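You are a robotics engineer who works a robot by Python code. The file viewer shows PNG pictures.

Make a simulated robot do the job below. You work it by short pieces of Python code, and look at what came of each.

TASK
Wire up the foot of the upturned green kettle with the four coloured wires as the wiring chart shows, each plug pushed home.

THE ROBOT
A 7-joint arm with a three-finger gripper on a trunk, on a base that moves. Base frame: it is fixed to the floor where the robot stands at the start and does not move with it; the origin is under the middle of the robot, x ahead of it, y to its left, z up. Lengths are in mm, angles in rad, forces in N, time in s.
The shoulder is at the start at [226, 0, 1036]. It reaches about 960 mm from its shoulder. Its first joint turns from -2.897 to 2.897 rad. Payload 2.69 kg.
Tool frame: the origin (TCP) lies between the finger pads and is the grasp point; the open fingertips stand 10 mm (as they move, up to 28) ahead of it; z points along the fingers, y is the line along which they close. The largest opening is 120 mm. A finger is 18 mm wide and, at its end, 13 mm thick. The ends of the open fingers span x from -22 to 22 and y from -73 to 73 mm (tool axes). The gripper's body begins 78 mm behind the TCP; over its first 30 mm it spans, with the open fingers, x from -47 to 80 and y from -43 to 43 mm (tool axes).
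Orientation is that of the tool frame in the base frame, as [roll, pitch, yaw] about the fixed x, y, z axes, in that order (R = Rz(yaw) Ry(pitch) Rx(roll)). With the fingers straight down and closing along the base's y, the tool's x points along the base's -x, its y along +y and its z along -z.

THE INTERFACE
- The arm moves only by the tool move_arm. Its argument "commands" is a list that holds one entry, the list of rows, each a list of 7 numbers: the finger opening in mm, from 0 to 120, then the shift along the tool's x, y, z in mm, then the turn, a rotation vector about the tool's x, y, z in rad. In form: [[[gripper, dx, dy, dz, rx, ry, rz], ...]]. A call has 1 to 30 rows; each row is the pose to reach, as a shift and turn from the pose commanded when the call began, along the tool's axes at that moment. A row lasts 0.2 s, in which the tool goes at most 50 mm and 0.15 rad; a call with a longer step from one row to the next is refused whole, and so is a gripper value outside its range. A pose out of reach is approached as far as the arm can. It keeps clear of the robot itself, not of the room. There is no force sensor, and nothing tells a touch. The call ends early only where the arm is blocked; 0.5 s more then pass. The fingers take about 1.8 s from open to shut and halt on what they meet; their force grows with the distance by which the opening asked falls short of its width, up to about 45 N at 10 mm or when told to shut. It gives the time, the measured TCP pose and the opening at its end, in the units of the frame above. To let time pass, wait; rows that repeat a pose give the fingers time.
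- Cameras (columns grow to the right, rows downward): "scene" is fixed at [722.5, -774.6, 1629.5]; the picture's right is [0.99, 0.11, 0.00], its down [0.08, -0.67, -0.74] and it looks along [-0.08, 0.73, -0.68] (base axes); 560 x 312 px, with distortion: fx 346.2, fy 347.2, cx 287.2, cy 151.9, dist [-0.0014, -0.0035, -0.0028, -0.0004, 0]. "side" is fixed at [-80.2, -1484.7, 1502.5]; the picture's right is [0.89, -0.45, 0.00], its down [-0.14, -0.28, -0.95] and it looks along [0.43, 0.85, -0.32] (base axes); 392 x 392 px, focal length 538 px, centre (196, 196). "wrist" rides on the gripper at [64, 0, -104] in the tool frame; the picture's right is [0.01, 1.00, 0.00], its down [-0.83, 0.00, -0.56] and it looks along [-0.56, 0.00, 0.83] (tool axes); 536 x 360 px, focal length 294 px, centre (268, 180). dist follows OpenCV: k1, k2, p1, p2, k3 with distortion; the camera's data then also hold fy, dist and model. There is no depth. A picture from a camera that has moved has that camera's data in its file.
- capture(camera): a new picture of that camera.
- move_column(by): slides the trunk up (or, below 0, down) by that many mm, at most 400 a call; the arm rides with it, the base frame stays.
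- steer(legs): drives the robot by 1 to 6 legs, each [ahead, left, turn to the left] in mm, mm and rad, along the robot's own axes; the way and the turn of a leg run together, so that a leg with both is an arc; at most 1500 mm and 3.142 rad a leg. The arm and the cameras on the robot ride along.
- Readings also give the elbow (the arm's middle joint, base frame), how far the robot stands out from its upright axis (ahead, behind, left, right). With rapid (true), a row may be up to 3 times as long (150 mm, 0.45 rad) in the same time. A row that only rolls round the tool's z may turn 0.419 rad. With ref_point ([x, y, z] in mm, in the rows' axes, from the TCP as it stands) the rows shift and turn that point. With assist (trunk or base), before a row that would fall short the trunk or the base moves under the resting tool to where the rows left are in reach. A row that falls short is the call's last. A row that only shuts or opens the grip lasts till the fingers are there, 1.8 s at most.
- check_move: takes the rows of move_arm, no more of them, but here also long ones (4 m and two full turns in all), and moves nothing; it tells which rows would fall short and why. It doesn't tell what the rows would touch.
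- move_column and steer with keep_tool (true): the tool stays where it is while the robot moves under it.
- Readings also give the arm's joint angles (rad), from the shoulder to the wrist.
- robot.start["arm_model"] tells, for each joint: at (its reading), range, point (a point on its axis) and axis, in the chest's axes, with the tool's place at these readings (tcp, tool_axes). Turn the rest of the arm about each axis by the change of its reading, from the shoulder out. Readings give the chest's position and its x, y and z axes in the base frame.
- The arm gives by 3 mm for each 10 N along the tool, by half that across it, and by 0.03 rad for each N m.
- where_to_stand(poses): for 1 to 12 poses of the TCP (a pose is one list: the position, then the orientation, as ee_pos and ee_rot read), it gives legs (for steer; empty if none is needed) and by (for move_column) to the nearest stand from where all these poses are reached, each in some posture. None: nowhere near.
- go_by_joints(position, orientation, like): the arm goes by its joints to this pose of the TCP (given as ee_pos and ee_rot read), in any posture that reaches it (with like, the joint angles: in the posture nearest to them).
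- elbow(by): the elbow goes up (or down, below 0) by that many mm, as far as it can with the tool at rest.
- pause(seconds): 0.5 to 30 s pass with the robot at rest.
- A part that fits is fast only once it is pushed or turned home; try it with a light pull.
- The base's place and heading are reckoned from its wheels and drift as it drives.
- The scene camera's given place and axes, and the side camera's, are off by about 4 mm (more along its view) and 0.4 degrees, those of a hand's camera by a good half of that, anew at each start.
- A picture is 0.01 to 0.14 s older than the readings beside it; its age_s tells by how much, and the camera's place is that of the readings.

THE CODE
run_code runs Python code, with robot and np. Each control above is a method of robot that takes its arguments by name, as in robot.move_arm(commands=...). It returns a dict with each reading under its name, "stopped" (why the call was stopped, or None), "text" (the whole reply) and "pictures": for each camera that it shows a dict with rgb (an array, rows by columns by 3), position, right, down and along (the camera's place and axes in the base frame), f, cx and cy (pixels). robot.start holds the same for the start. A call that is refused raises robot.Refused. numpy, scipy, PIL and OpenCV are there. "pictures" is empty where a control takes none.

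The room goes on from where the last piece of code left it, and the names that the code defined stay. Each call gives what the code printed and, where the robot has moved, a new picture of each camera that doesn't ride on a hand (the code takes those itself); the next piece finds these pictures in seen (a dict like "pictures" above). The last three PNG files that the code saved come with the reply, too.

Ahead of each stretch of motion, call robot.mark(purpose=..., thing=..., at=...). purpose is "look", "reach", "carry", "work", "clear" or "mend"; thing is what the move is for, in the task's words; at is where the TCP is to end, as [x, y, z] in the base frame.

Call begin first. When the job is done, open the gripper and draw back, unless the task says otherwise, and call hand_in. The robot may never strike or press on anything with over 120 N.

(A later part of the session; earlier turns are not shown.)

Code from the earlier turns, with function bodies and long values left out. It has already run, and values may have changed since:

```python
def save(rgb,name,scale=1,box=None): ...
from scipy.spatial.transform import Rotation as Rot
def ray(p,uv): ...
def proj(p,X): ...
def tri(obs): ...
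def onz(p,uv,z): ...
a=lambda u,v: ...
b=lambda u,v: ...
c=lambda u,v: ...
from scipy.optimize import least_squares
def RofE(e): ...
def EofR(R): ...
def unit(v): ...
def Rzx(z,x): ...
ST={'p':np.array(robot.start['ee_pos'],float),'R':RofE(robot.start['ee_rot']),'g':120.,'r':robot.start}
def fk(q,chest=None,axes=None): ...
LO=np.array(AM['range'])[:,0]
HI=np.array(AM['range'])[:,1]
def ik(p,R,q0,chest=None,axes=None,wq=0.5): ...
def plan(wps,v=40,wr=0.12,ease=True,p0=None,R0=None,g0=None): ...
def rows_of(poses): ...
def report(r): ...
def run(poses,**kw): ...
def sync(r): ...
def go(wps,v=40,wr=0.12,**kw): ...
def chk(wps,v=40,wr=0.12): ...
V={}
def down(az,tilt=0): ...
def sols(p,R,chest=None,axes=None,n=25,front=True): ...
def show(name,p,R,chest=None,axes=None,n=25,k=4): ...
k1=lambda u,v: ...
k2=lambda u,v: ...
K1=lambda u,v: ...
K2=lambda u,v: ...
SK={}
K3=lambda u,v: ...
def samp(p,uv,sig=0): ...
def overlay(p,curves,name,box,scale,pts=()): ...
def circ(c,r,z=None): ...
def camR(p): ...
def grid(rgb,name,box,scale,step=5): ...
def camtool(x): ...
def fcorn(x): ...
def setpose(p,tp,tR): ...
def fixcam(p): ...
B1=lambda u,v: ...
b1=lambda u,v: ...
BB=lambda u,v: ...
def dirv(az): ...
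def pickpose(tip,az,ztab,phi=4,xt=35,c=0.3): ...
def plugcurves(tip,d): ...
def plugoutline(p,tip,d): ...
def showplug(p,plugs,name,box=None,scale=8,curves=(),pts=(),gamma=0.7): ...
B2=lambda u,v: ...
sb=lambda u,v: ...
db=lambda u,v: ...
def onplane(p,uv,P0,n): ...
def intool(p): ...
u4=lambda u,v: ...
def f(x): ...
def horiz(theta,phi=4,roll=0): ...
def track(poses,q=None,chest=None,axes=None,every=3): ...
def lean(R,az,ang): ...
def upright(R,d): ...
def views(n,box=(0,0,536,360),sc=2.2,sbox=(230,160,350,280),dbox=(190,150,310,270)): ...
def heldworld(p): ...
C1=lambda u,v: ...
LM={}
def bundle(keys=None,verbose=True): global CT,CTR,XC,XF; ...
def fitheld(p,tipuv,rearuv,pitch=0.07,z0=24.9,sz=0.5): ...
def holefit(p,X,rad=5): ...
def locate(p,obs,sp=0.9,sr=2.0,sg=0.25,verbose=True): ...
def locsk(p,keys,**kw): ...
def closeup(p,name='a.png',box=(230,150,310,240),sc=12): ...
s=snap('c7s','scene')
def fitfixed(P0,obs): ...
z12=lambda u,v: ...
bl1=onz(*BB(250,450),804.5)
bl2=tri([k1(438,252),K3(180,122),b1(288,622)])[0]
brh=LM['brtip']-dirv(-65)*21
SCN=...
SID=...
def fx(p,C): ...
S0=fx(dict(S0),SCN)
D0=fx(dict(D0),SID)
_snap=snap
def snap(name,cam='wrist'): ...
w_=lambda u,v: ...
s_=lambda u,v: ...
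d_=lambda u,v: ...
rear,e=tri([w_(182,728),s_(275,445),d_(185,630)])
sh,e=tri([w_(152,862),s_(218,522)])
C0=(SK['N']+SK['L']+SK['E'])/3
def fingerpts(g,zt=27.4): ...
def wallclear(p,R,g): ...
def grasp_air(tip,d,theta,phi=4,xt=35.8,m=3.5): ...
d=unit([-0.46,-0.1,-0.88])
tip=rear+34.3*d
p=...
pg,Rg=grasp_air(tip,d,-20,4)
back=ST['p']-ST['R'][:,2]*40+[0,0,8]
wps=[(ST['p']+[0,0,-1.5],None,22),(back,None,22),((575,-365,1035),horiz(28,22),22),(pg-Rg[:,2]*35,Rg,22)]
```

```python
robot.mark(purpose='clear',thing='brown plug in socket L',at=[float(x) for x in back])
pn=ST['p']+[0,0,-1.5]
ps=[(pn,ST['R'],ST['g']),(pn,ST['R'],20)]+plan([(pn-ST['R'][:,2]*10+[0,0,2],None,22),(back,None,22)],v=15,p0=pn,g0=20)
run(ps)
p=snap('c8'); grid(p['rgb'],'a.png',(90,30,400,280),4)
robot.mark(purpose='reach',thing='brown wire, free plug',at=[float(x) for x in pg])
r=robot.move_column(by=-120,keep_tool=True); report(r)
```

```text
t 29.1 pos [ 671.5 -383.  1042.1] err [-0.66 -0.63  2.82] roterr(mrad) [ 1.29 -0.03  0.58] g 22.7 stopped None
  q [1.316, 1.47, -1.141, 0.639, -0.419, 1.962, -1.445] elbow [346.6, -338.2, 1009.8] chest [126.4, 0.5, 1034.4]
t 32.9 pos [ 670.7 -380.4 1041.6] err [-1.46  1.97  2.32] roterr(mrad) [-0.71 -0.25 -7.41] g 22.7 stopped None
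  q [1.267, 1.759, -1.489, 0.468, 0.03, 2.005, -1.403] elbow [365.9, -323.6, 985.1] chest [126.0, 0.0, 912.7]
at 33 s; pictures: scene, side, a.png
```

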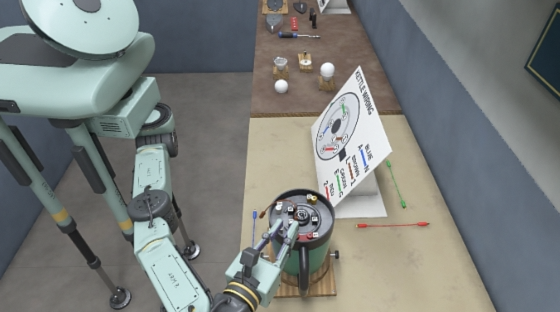

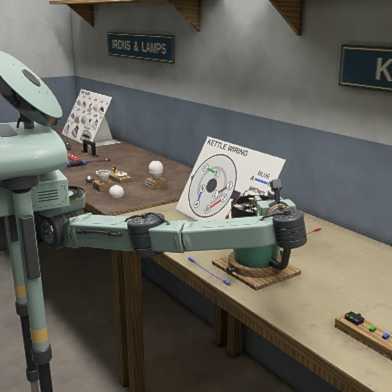

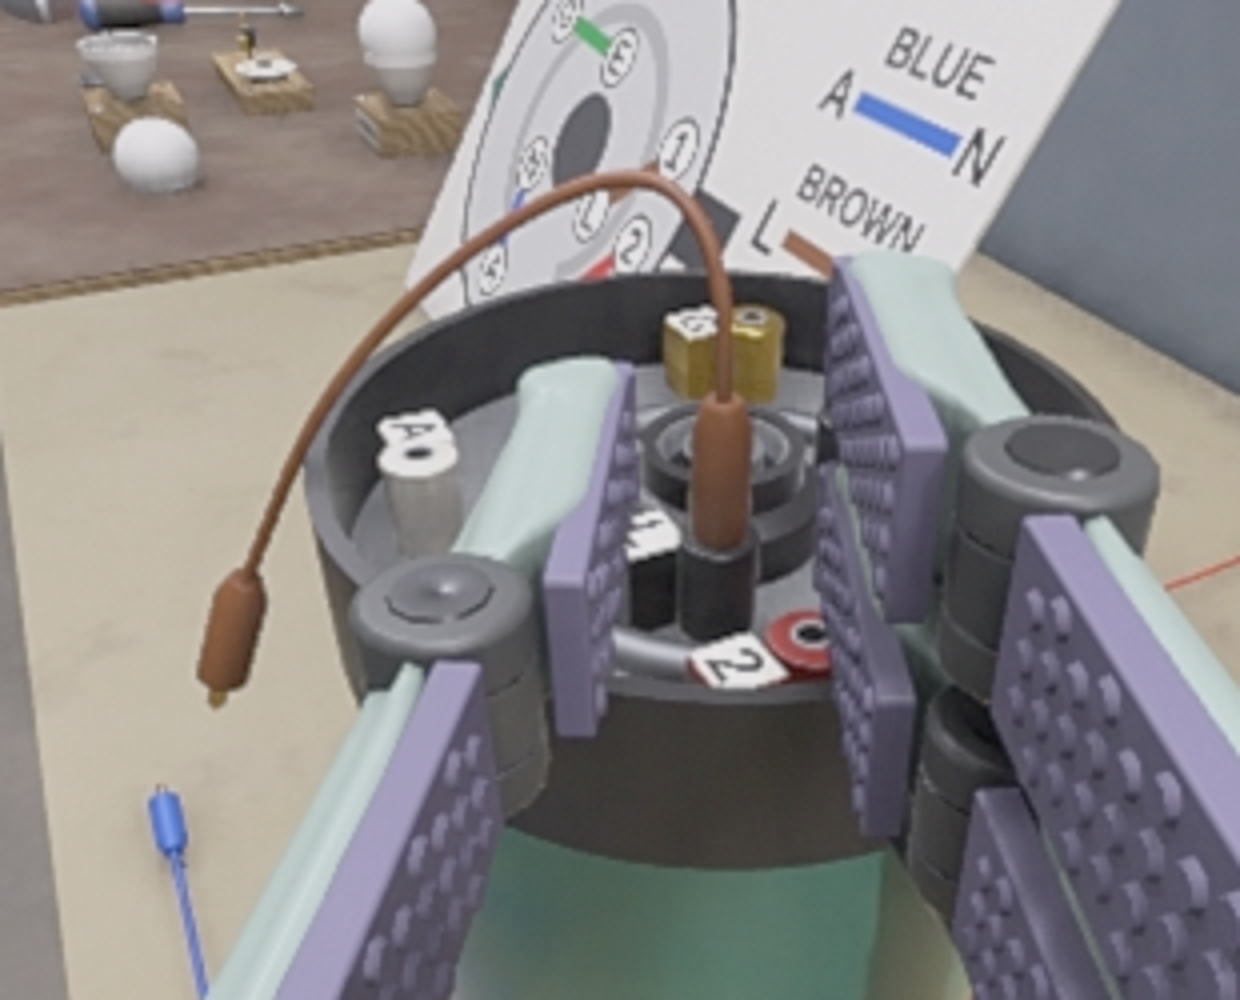

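```python
p=V['c8']; locsk(p,'AG2')
w8=lambda u,v:(V['c8'],(90+u/4,30+v/4))
rear,e=tri([w_(182,728),s_(275,445),d_(185,630),w8(246,574)]); print(rear,e)
tip,e=tri([w_(145,912),w8(215,705),s_(195,555)]); print(tip,e,unit(tip-rear),np.linalg.norm(tip-rear))
d=unit([-0.45,0.0,-0.89]); tip=rear+34.3*d
pg,Rg=grasp_air(tip,d,-22,2,m=3)
wps=[((585,-372,1035),horiz(32,18),22),(pg-Rg[:,2]*28,Rg,22)]
track(plan(wps)); chk(wps)
```

```text
A [194.82 143.31] 97; G [277.98 109.21] 39; 2 [292.76 188.58] 81; pose shift [ 0.2   0.1   0.02 -0.56  0.38  1.06] resid [-0.01 -0.05 -0.15  0.11  0.11 -0.04]
[ 616.52 -282.26  979.01] [0.1, 0.3, 0.7, 0.8]
[ 605.15 -288.96  956.23] [1.7, 0.3, 1.9] [-0.43 -0.25 -0.87] 26.324188800917213
0 [1.33, 1.76, -1.49, 0.58, 0.03, 1.94, -1.4] err 0.0 elb [ 343. -335.  984.]
3 [1.75, 1.84, -1.48, 1.18, 0.0, 1.47, -1.36] err 0.0 elb [ 198. -347. 1010.]
6 [2.08, 1.96, -1.45, 1.58, -0.02, 1.1, -1.27] err 0.0 elb [  93. -306. 1053.]
9 [2.36, 2.13, -1.36, 1.98, -0.01, 0.64, -1.13] err 0.0 elb [  38. -237. 1111.]
12 [2.51, 2.16, -1.12, 2.29, -0.9, 0.35, -0.06] err 0.0 elb [  11. -198. 1127.]
15 [2.47, 2.16, -0.96, 2.44, -1.64, 0.59, 0.86] err 0.0 elb [  20. -202. 1131.]
would fall short: row 8 (row 8: the arm would meet the robot's body; short by 11.0 mm and 0.105 rad; another posture of the arm reaches the last pose; with assist the robot looks for a place from which the rows are in reach)
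at 33 s; pictures: scene, side
```

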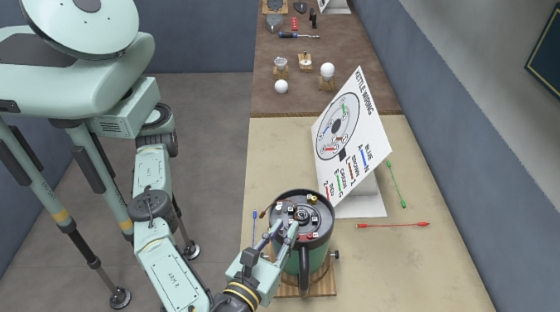

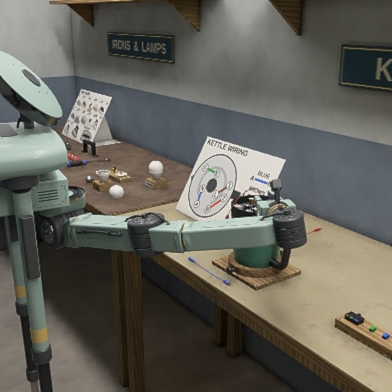

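```python
q=np.array(ST['r']['joint angles'])
for q3 in (-1.2,-0.9,-0.6):
    q0=q.copy(); q0[2]=q3
    def f(x):
        a_,B,_=fk(x); return np.r_[a_-ST['p'],300*Rot.from_matrix(B@ST['R'].T).as_rotvec(),100*(x[2]-q3)]
    s=least_squares(f,np.clip(q0,LO+.001,HI-.001),bounds=(LO,HI)); print('start',np.round(s.x,2),s.cost,fk(s.x)[2][3])
    track(plan(wps),q=s.x)
```

```text
start [ 1.26  1.69 -1.2   0.48 -0.23  2.01 -1.33] 4.167305707571586 [ 367.75 -328.2   967.57]
0 [1.31, 1.68, -1.2, 0.58, -0.23, 1.94, -1.31] err 0.0 elb [ 348. -336.  964.]
3 [1.71, 1.65, -1.21, 1.18, -0.3, 1.5, -1.17] err 0.0 elb [ 209. -359.  955.]
6 [2.02, 1.72, -1.21, 1.58, -0.39, 1.15, -1.0] err 0.0 elb [ 101. -333.  978.]
9 [2.28, 1.89, -1.23, 1.98, -0.48, 0.7, -0.75] err 0.0 elb [  31. -277. 1038.]
12 [2.51, 2.16, -1.12, 2.29, -0.9, 0.35, -0.06] err 0.0 elb [  11. -198. 1127.]
15 [2.47, 2.16, -0.96, 2.44, -1.64, 0.59, 0.86] err 0.0 elb [  20. -202. 1131.]
start [ 1.24  1.61 -0.91  0.53 -0.49  2.01 -1.24] 13.69421876931113 [ 369.38 -330.09  948.83]
0 [1.27, 1.6, -0.91, 0.58, -0.49, 1.98, -1.22] err 0.0 elb [ 359. -335.  946.]
3 [1.62, 1.49, -0.92, 1.18, -0.59, 1.58, -1.0] err 0.0 elb [ 237. -361.  903.]
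6 [1.9, 1.48, -0.95, 1.58, -0.73, 1.29, -0.76] err 0.0 elb [ 137. -350.  901.]
9 [2.13, 1.58, -1.02, 1.98, -0.96, 0.94, -0.38] err 0.0 elb [  61. -321.  933.]
12 [2.34, 1.88, -1.05, 2.29, -1.31, 0.64, 0.24] err 0.0 elb [  13. -264. 1039.]
15 [2.4, 2.09, -0.96, 2.44, -1.66, 0.69, 0.85] err 0.0 elb [  21. -225. 1108.]
start [ 1.21  1.52 -0.63  0.61 -0.72  2.01 -1.14] 57.58432695543972 [ 372.98 -330.27  924.63]
0 [1.23, 1.56, -0.71, 0.58, -0.67, 2.01, -1.17] err 0.0 elb [ 368. -332.  936.]
3 [1.53, 1.39, -0.73, 1.18, -0.77, 1.66, -0.9] err 0.0 elb [ 263. -358.  875.]
6 [1.78, 1.35, -0.75, 1.58, -0.94, 1.43, -0.64] err 0.0 elb [ 176. -354.  858.]
9 [1.96, 1.36, -0.82, 1.98, -1.22, 1.18, -0.24] err 0.0 elb [ 113. -340.  861.]
12 [2.07, 1.49, -0.87, 2.29, -1.58, 1.1, 0.32] err 0.0 elb [  76. -329.  908.]
15 [2.06, 1.65, -0.86, 2.44, -1.8, 1.22, 0.75] err 0.0 elb [  82. -328.  965.]
at 33 s; pictures: none, as the robot has not moved
```

```python
go([((632,-378,1038),horiz(54,10),22)],v=30)
r=robot.elbow(by=-120); report(r)
wps=[((585,-362,1032),horiz(28,18),22),(pg-Rg[:,2]*28,Rg,22)]
track(plan(wps)); chk(wps)
```

```text
t 34.3 pos [ 629.3 -377.5 1039.7] err [-2.7  0.5  1.7] roterr(mrad) [ 0.33 -0.8   0.97] g 22.7 stopped None
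  q [1.71, 1.813, -1.466, 1.126, -0.007, 1.531, -1.365] elbow [211.7, -348.8, 1005.8] chest [125.9, 0.0, 913.1]
t 36.4 pos [ 629.  -377.4 1040.2] err [-3.   0.6  2.2] roterr(mrad) [ 0.43 -0.66  1.95] g 22.7 stopped None
  q [1.644, 1.585, -1.1, 1.127, -0.387, 1.578, -1.136] elbow [231.4, -363.1, 936.6] chest [125.8, 0.9, 915.7]
0 [1.68, 1.58, -1.11, 1.18, -0.4, 1.53, -1.12] err 0.0 elb [ 219. -360.  936.]
3 [1.96, 1.61, -1.13, 1.58, -0.51, 1.18, -0.92] err 0.0 elb [ 118. -343.  944.]
6 [2.23, 1.77, -1.17, 1.97, -0.65, 0.77, -0.62] err 0.0 elb [  37. -296.  999.]
9 [2.5, 2.16, -1.14, 2.29, -0.87, 0.33, -0.09] err 0.0 elb [  12. -197. 1129.]
12 [2.47, 2.16, -0.97, 2.45, -1.65, 0.59, 0.87] err 0.0 elb [  20. -202. 1133.]
every row is in reach
at 36 s; pictures: scene, side
```

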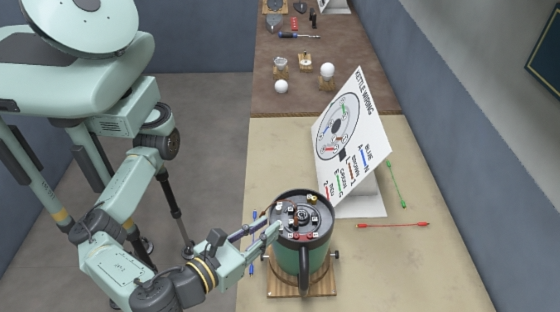

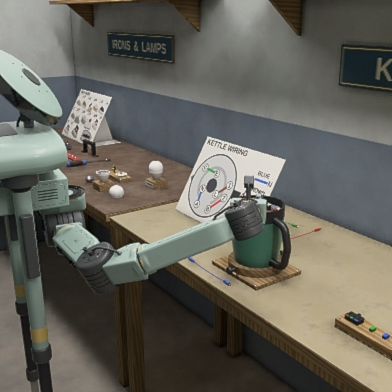

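```python
p=snap('d0'); grid(p['rgb'],'b.png',(90,30,400,280),4)
go(wps,v=30)
p=snap('d1'); grid(p['rgb'],'a.png',(170,20,370,220),6); print(p['tp']-ST['p'])
```

```text
t 40.1 pos [ 573.9 -262.9 1006.1] err [-0.38  1.69  2.01] roterr(mrad) [ 0.65 -5.32 -1.91] g 22.7 stopped None
  q [2.059, 1.648, -0.867, 2.456, -1.815, 1.225, 0.759] elbow [80.6, -328.3, 966.5] chest [126.4, 0.3, 916.6]
[-0.08  1.49  1.82]
at 40 s; pictures: scene, side, b.png, a.png
```

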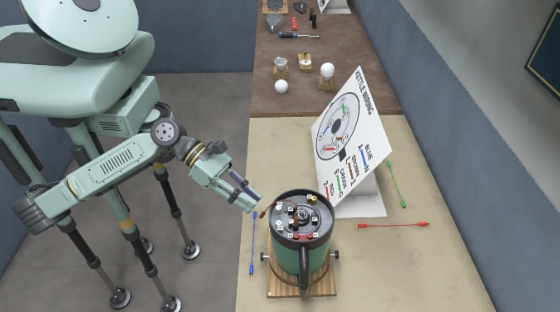

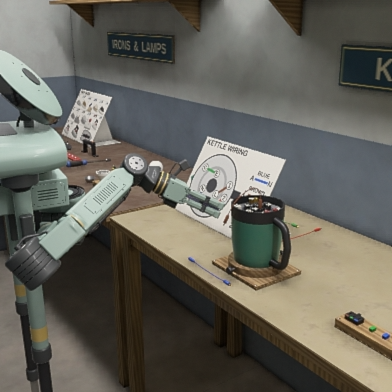

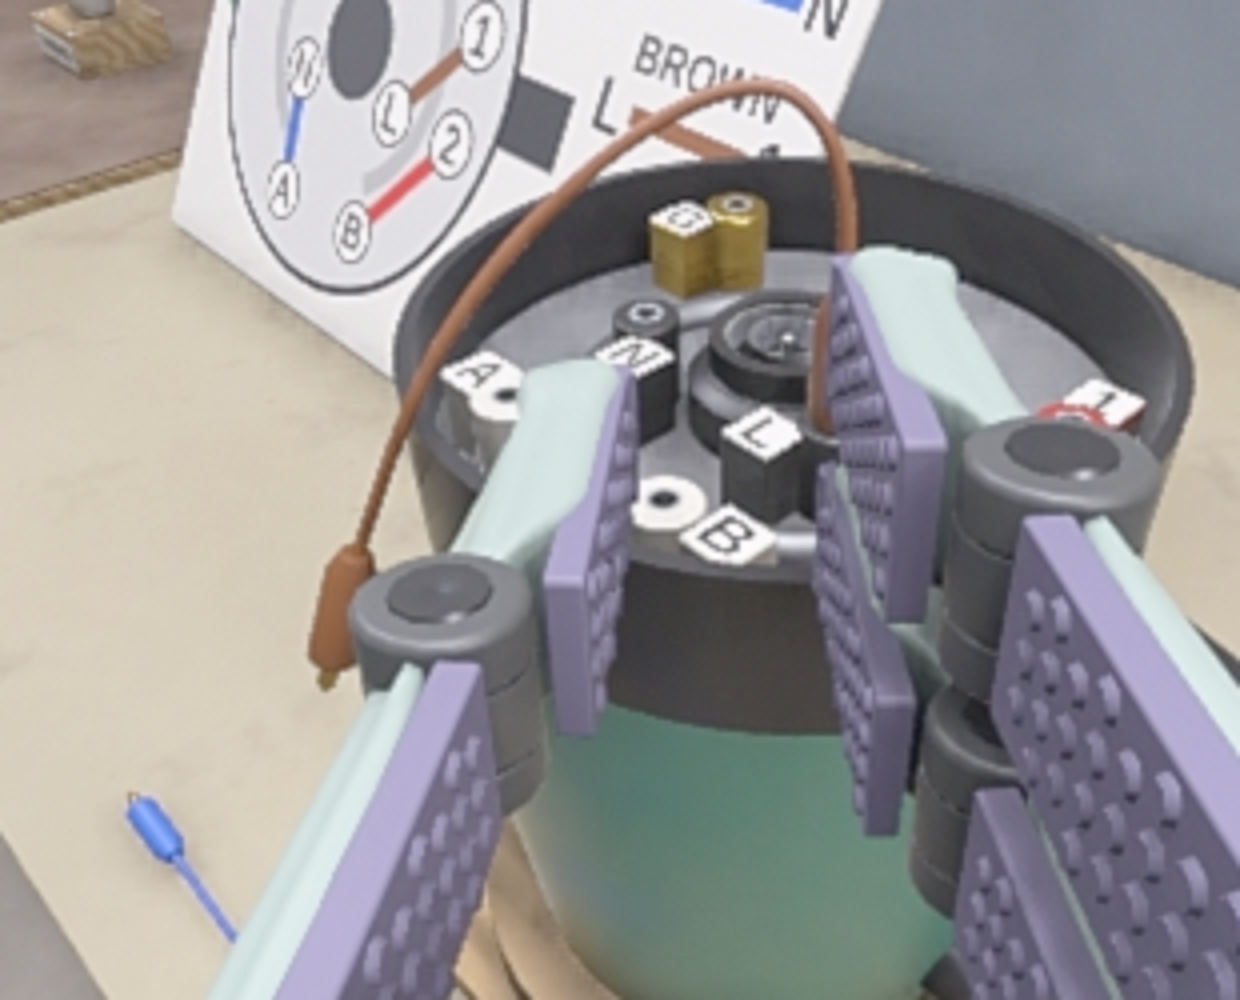

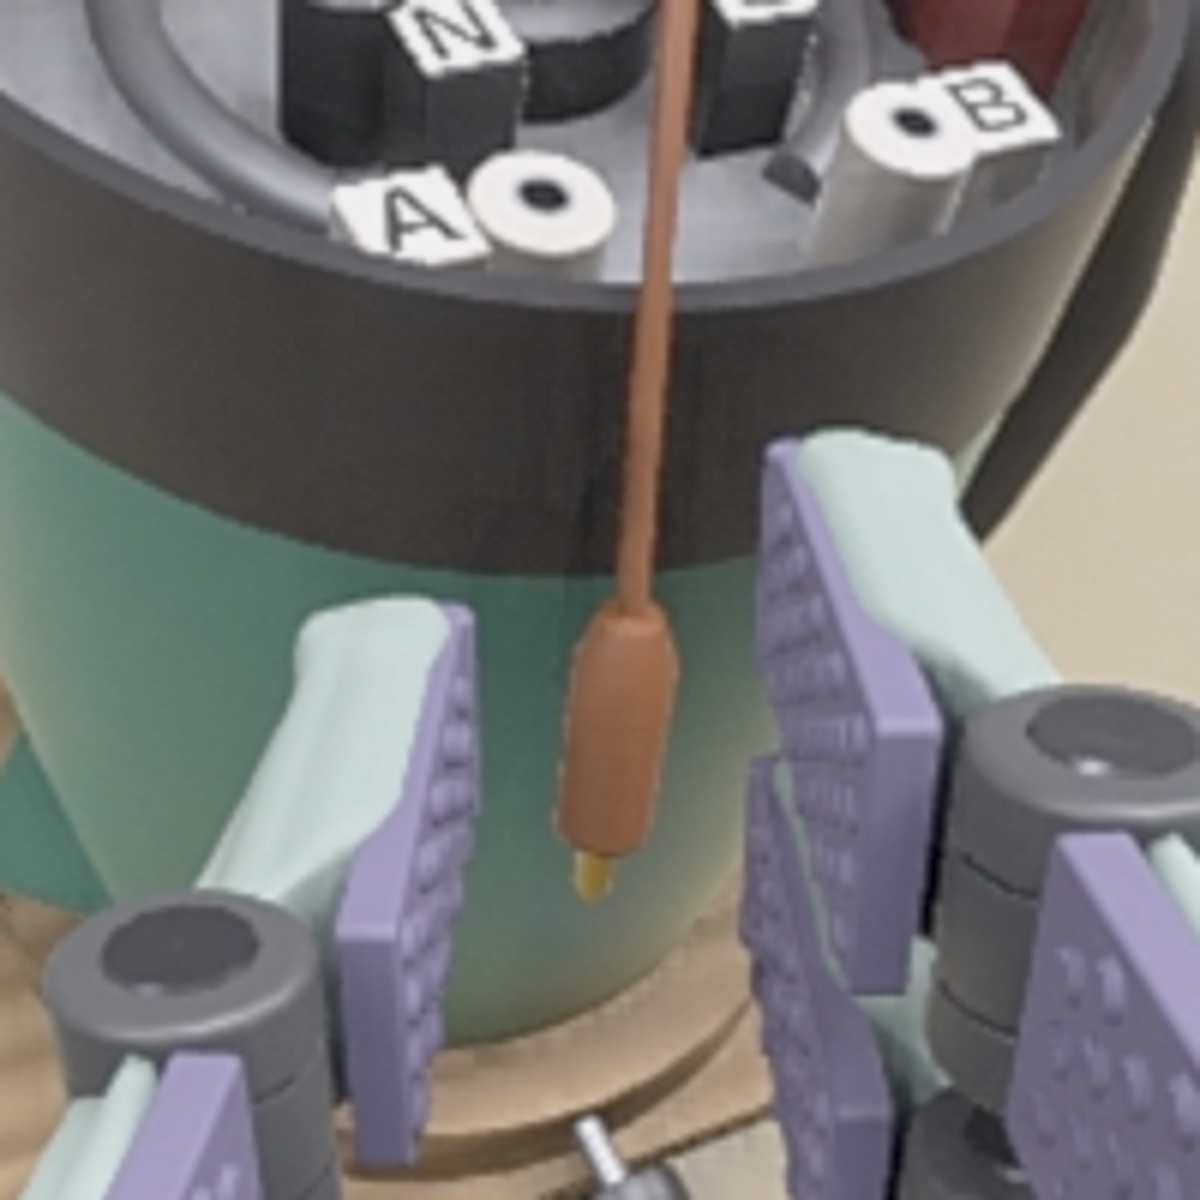

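```python
locsk(V['d0'],'BNG'); locsk(V['d1'],'AB')
wd0=lambda u,v:(V['d0'],(90+u/4,30+v/4)); wd1=lambda u,v:(V['d1'],(170+u/6,20+v/6))
def fitplug(tips,rears,x0=None):
    r0=tri(rears)[0] if len(rears)>1 else x0[0]; t0=tri(tips)[0] if len(tips)>1 else x0[1]
    def f(x):
        d=unit(x[3:]); r=[[np.linalg.norm(x[3:])-1]]
        for p,uv in tips: r.append((proj(p,x[:3])-uv)/0.5)
        for p,uv in rears: r.append((proj(p,x[:3]-34.3*d)-uv)/0.5)
        return np.concatenate(r)
    s=least_squares(f,np.r_[t0,unit(t0-r0)]); print('fit',s.x,s.fun[1:]*0.5); return s.x[:3],unit(s.x[3:])
tip,d=fitplug([w_(145,912),w8(215,705),wd0(324,686),wd1(590,901)],[w_(182,728),w8(246,574),wd0(359,549),wd1(634,611)])
print('rear',tip-34.3*d)
for t in (-32,-27,-22):
    for ph in (0,2,4):
        p,R=grasp_air(tip,d,t,ph,m=3); print(t,ph,wallclear(p,R,16),wallclear(p,R,9.5)[0])
showplug(V['d1'],[(tip,d)],'a.png'); showplug(V['c8'],[(tip,d)],'b.png'); showplug(snap('d1d','side'),[(tip,d)],'c.png',(205,185,265,235),16)
```

```text
B [256.03 154.82] 126; N [251.62 108.15] 78; G [274.28  81.05] 51; pose shift [-0.61  0.04 -0.2  -0.01  0.12 -0.63] resid [-0.11  0.02  0.01 -0.01  0.1  -0.  ]
A [260.59  52.62] 135; B [322.42  40.48] 136; pose shift [-0.23 -0.07 -0.09  0.46  0.11 -0.53] resid [-0.04 -0.11  0.05  0.13]
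fit [ 604.07 -279.96  948.48   -0.36    0.1    -0.93] [-0.46  0.16  0.07 -0.09  0.26  0.37 -0.43 -0.23 -0.5  -0.26  0.47  0.26
 -0.03  0.22 -0.1  -0.29]
rear [ 616.5  -283.4   980.27]
-32 0 (np.float64(1.118424220082133), array([  9. , -21. ,  27.4])) 1.6709819534512178
-32 2 (np.float64(0.6265416295170496), array([  9. , -21. ,  27.4])) 1.1840233501310706
-32 4 (np.float64(0.14641438987349886), array([  9. , -21. ,  27.4])) 0.7088704045670511
-27 0 (np.float64(2.668620734215054), array([  9. , -21. ,  27.4])) 2.957938481283648
-27 2 (np.float64(2.170986483345473), array([  9. , -21. ,  27.4])) 2.4631098711647894
-27 4 (np.float64(1.6850347002605588), array([  9. , -21. ,  27.4])) 1.9800060517488731
-22 0 (np.float64(4.241186215241257), array([  9. , -21. ,  27.4])) 3.2668705634508797
-22 2 (np.float64(3.486736520417523), array([22. ,  8. , 27.4])) 2.4024984145211192
-22 4 (np.float64(2.6538348859990037), array([22. ,  8. , 27.4])) 1.5568994487070569
at 40 s; pictures: a.png, b.png, c.png
```

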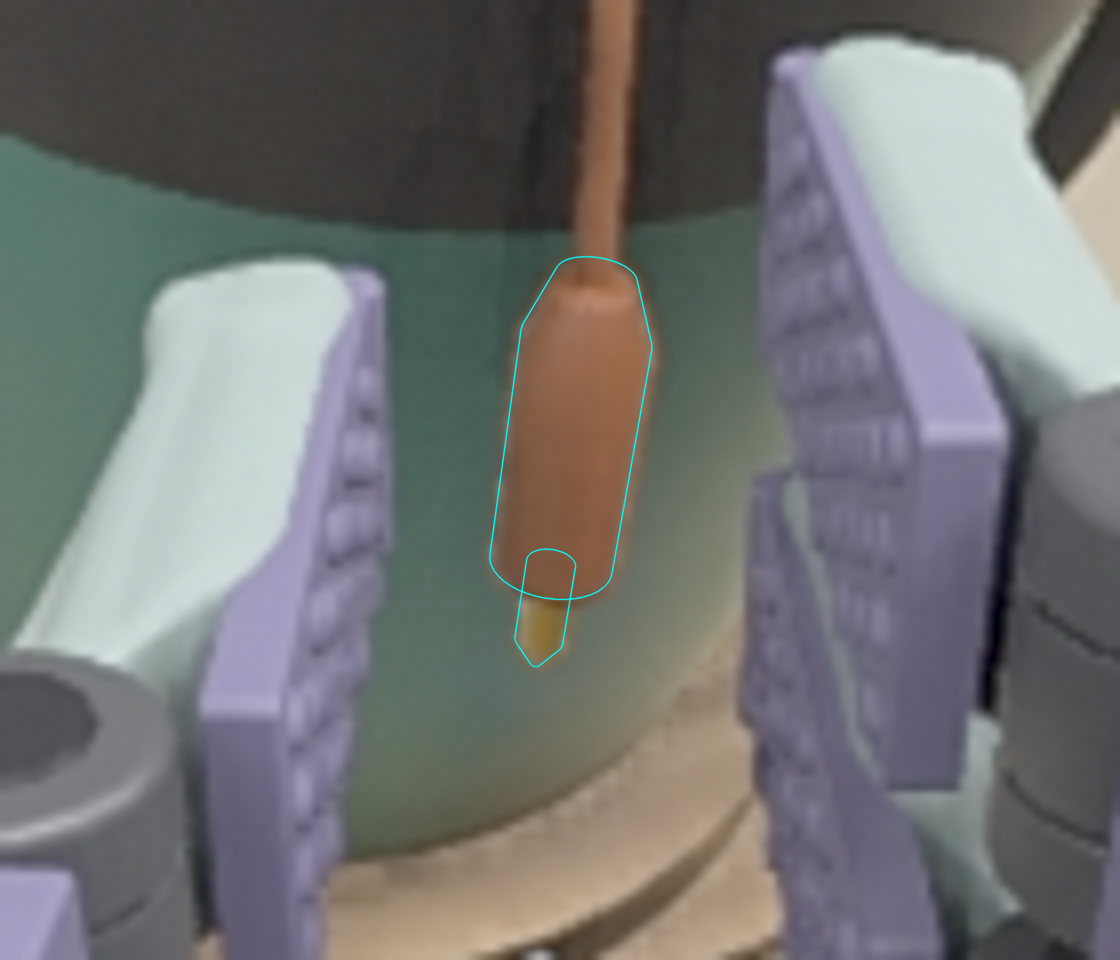

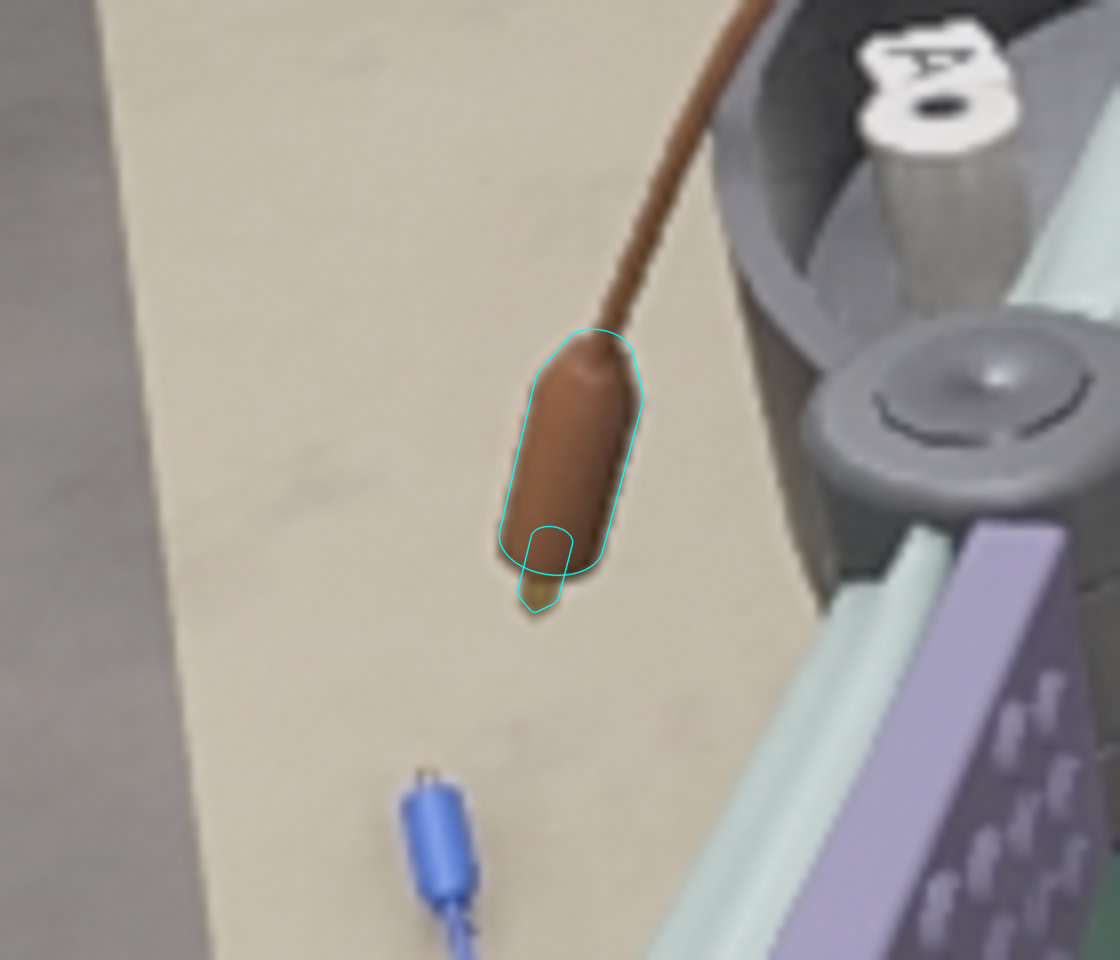

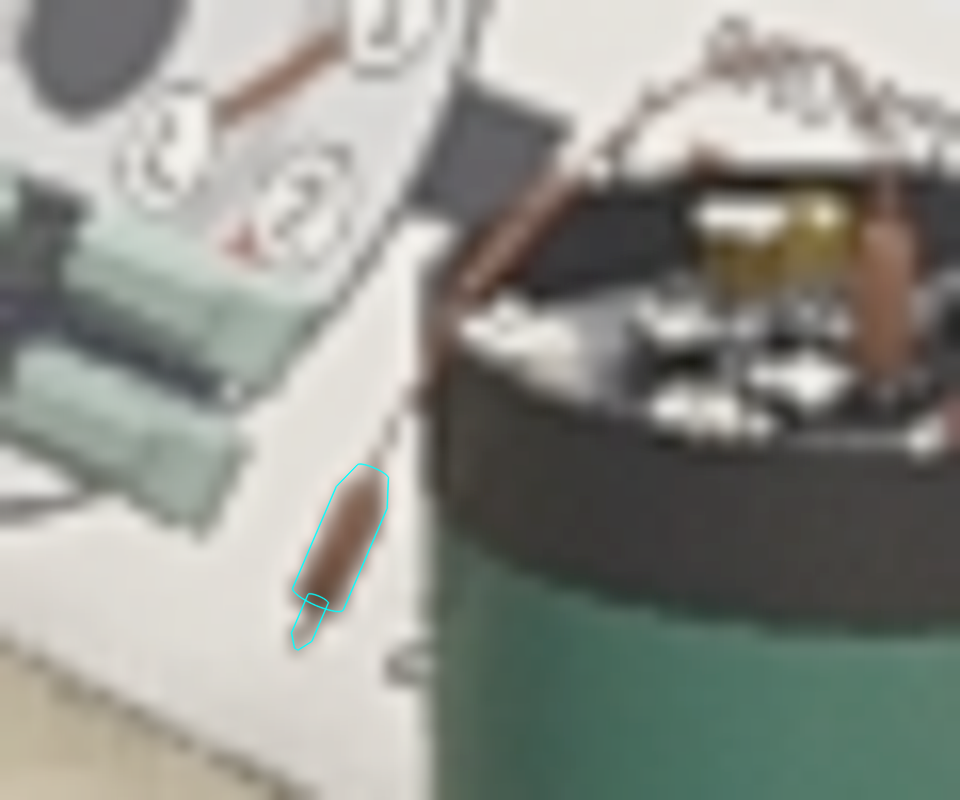

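```python
pg,Rg=grasp_air(tip,d,-22,4,m=3.2)
off=V['d1']['tp']-ST['p']; print(off)
robot.mark(purpose='reach',thing='brown wire, free plug',at=[float(x) for x in pg])
go([(pg-off-Rg[:,2]*12,Rg,19),(pg-off,Rg,17)],v=8,wr=0.05)
p=snap('d2'); locsk(p,'AB'); print('tip in tool',p['tR'].T@(tip-p['tp']),p['tR'].T@d,'offset',p['tp']-ST['p'],wallclear(p['tp'],p['tR'],9.5))
showplug(p,[(tip,d)],'a.png'); grid(p['rgb'],'b.png',(150,0,400,230),4)
```

```text
[-0.31  1.42  1.73]
t 42.2 pos [ 597.5 -276.7  990.5] err [-0.16  0.24  0.2 ] roterr(mrad) [ 0.19 -1.2  -6.62] g 17.1 stopped None
  q [2.005, 1.613, -0.953, 2.428, -1.929, 1.206, 0.885] elbow [103.8, -339.3, 953.3] chest [126.5, 0.4, 916.6]
A [243.93  65.93] 138; B [317.19  41.09] 138; pose shift [-0.09  0.64 -0.15  0.67  0.14 -0.54] resid [-0.09 -0.14  0.07  0.16]
tip in tool [-34.64  -0.73  24.17] [-1.    0.    0.07] offset [ 0.62  0.2  -0.1 ] (np.float64(0.5295966662582856), array([22.  ,  4.75, 27.4 ]))
at 42 s; pictures: scene, side, a.png, b.png
```

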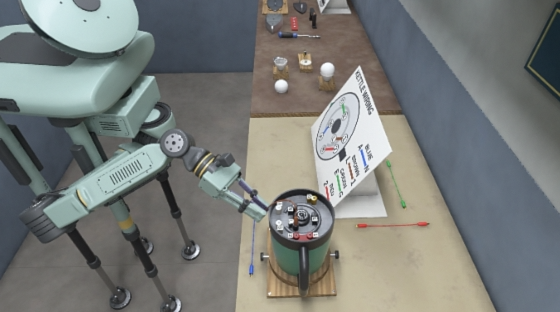

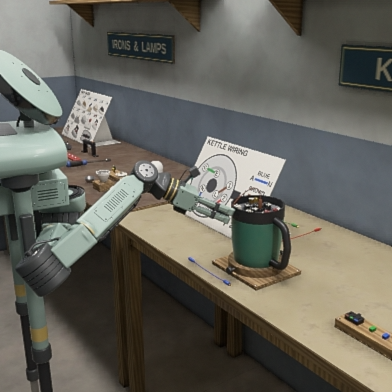

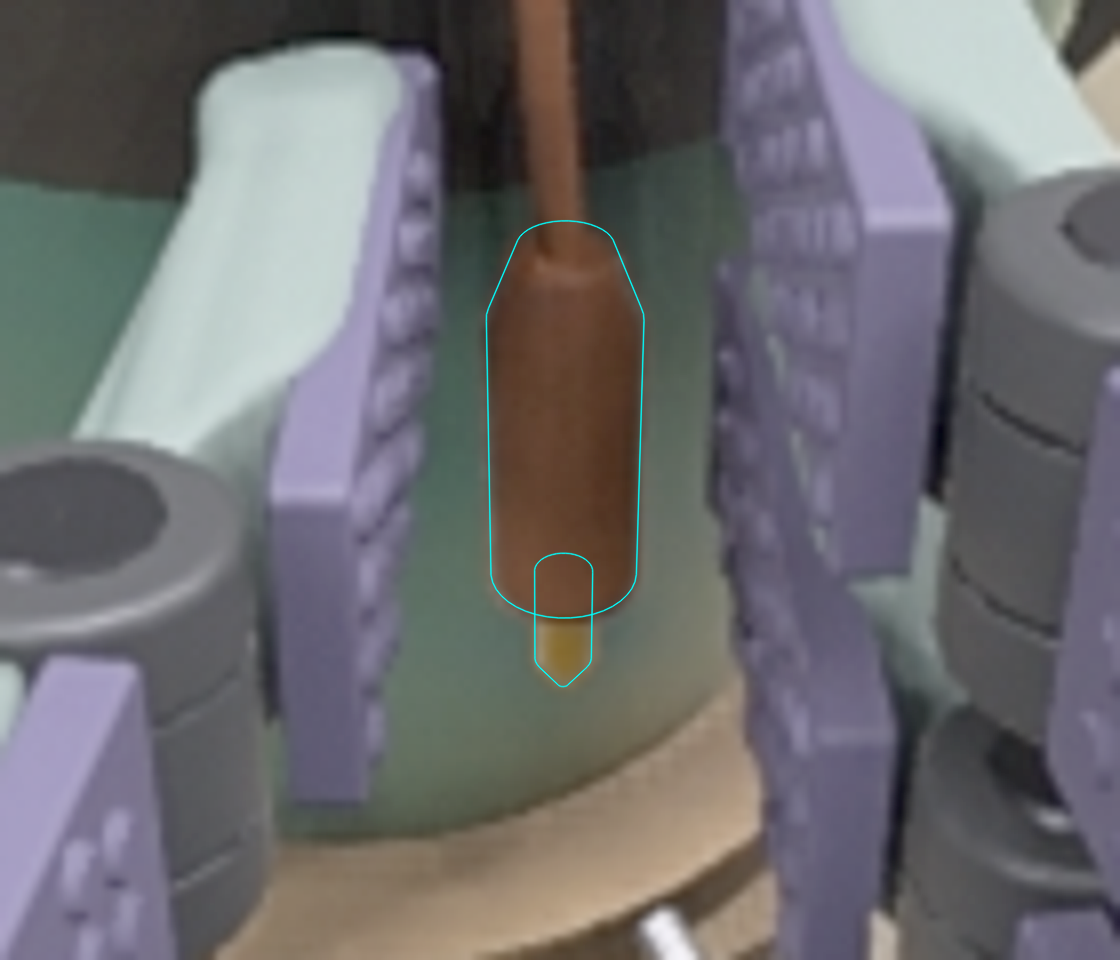

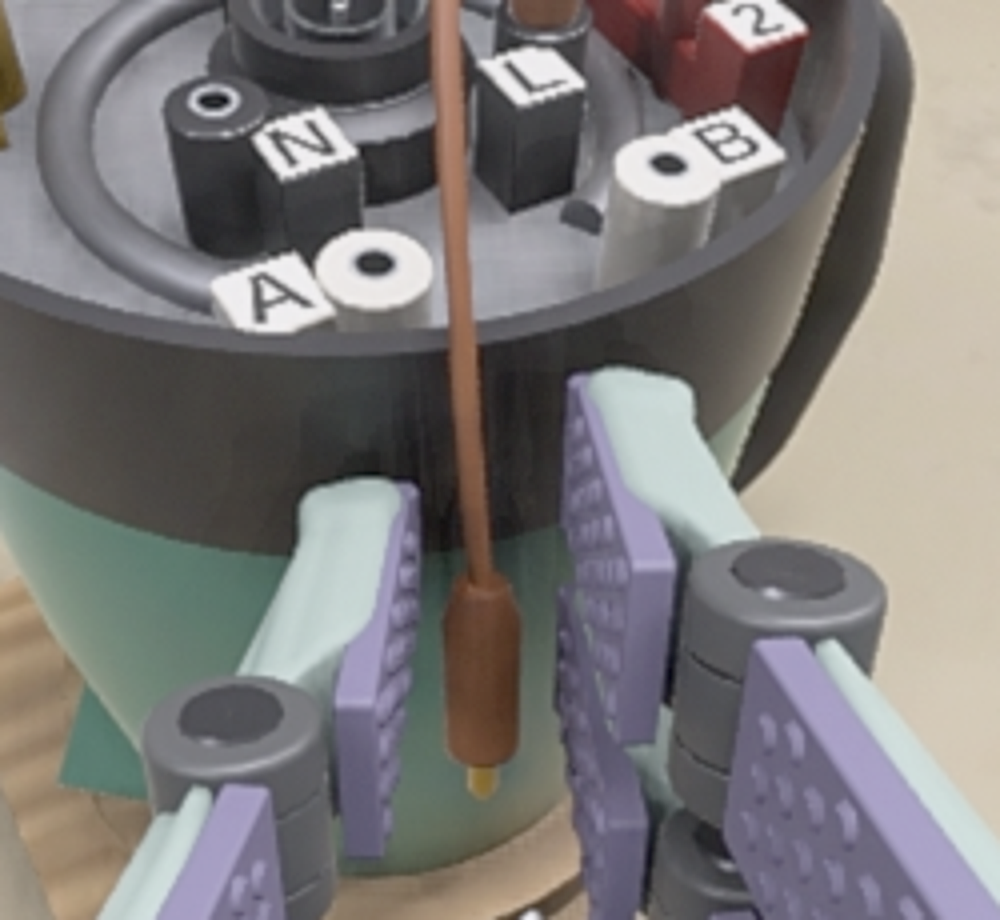

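```python
pt=ST['p']+ST['R']@[1.1,-0.3,-1.0]
run([(pt,ST['R'],15),(pt,ST['R'],15),(pt,ST['R'],3)])
p=snap('d3'); locsk(p,'AB'); tt,dd=p['tR'].T@(tip-p['tp']),p['tR'].T@d; print('tip in tool',tt,dd,'offset',p['tp']-ST['p'])
grid(p['rgb'],'a.png',(235,120,310,215),12)
```

```text
t 43.5 pos [ 597.7 -276.   993. ] err [0.3  0.46 1.29] roterr(mrad) [ 0.19 -1.2  -4.62] g 9.7 stopped None
  q [2.004, 1.618, -0.946, 2.426, -1.922, 1.21, 0.887] elbow [101.9, -339.5, 953.5] chest [126.5, 0.4, 916.6]
A [245.99  69.56] 146; B [317.73  45.02] 143; pose shift [-0.37  0.07 -0.12  0.66  0.11 -0.74] resid [-0.08 -0.14  0.09  0.16]
tip in tool [-36.73  -0.06  26.11] [-1.    0.    0.07] offset [0.38 0.79 1.19]
at 44 s; pictures: scene, side, a.png
```

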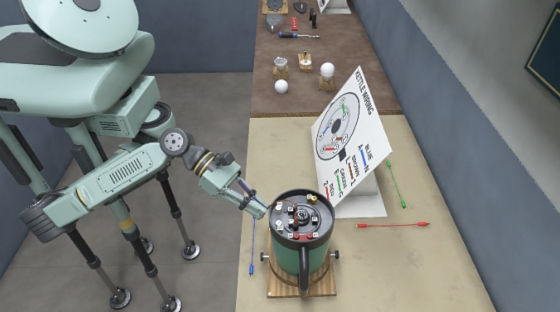

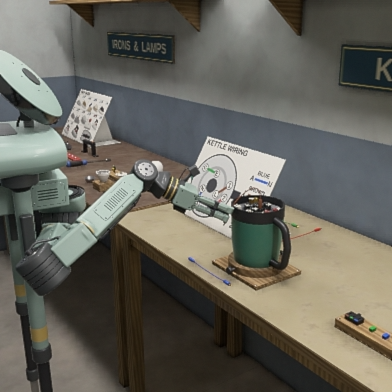

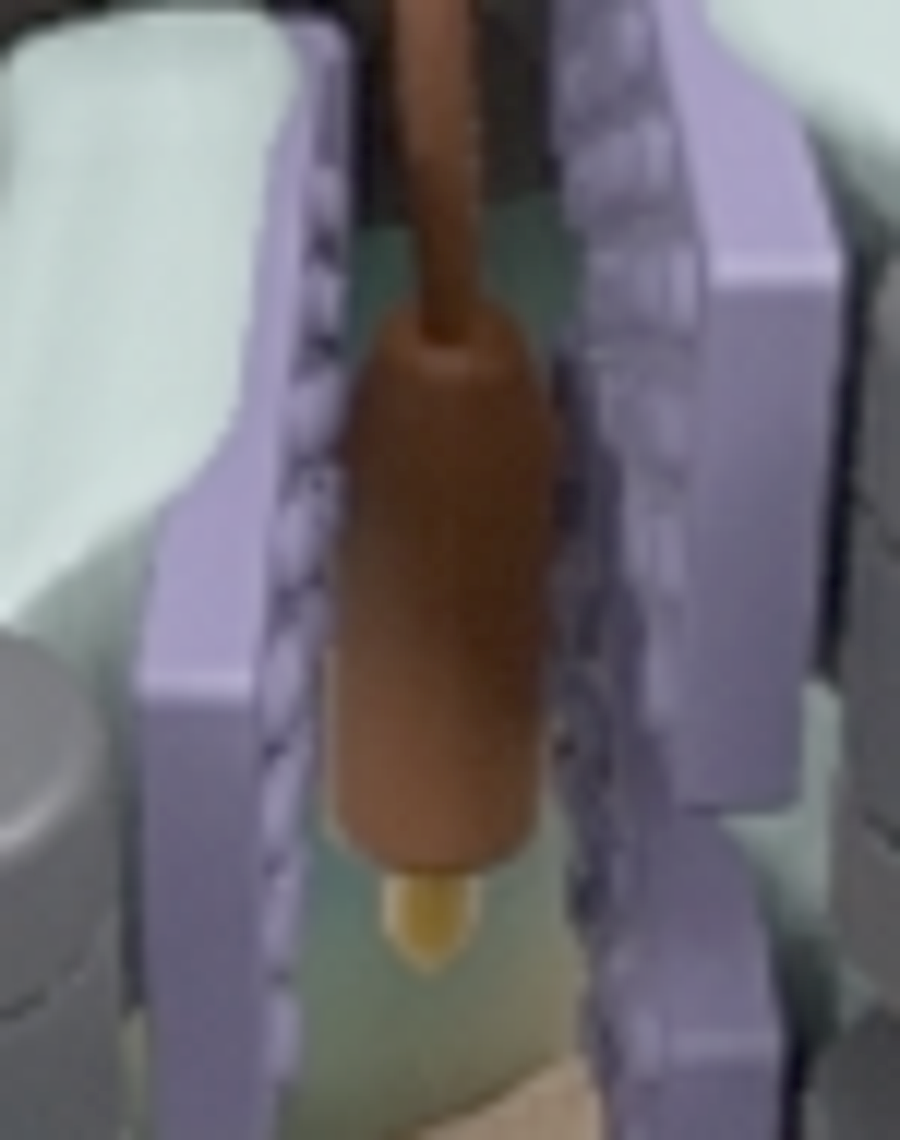

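```python
HELD=fitheld(V['d3'],u4(429,968),u4(453,333),z0=24.2,sz=0.5)
R1_=upright(horiz(55),HELD[1])
def at(tip,R): return (np.array(tip,float)-R@HELD[0],R,None)
wps=[at(tip-ST['R'][:,2]*7+[0,0,10],ST['R']),at((596,-284,1000),horiz(-15,14)),at((612,-305,1026),horiz(0,8)),at((645,-362,1028),horiz(28,4)),at((695,-372,1024),horiz(48,4)),at(SK['1']+[0,0,9],R1_)]
track(plan(wps,v=22,wr=0.1)); chk(wps,v=22,wr=0.1)
```

```text
held [-37.23  -0.5   26.26  -0.02   0.07] [-0.    0.21  0.   -0.16  0.2   0.09]
0 [2.01, 1.62, -0.93, 2.42, -1.9, 1.21, 0.87] err 0.0 elb [  99. -336.  955.]
3 [2.07, 1.48, -0.85, 2.43, -1.89, 1.06, 0.73] err 0.0 elb [  77. -329.  906.]
6 [2.02, 1.32, -0.82, 2.24, -1.6, 0.91, 0.24] err 0.0 elb [  97. -331.  850.]
9 [1.84, 1.22, -0.74, 1.93, -1.24, 1.04, -0.29] err 0.0 elb [ 157. -340.  816.]
12 [1.64, 1.25, -0.66, 1.54, -0.98, 1.29, -0.65] err 0.0 elb [ 225. -350.  828.]
15 [1.4, 1.39, -0.63, 1.06, -0.84, 1.59, -0.92] err 0.0 elb [ 308. -350.  880.]
18 [1.28, 1.42, -0.64, 0.92, -0.81, 1.67, -1.02] err 0.0 elb [ 348. -339.  891.]
every row is in reach
at 44 s; pictures: scene, side
```

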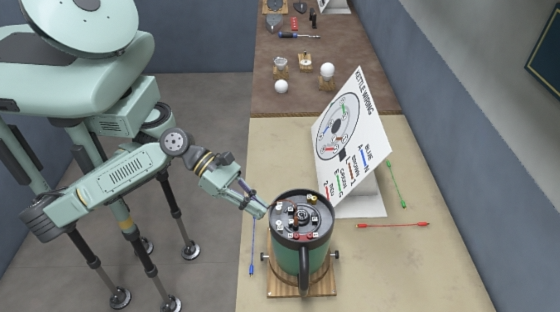

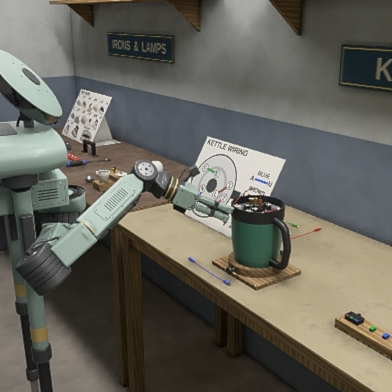

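```python
robot.mark(purpose='carry',thing='brown wire, second plug to socket 1',at=[float(x) for x in at(SK['1']+[0,0,-10],R1_)[0]])
go(wps,v=22,wr=0.1)
p=views('e1'); closeup(p,'b.png',(220,110,320,250),8)
```

```text
t 47.9 pos [ 712.6 -364.3 1050.6] err [-0.18  2.16  3.08] roterr(mrad) [-1.39  0.05 -5.83] g 9.7 stopped None
  q [1.307, 1.429, -0.677, 0.944, -0.782, 1.644, -1.021] elbow [341.2, -338.5, 892.3] chest [126.5, 0.4, 916.5]
at 48 s; pictures: scene, side, a.png, c.png, b.png
```

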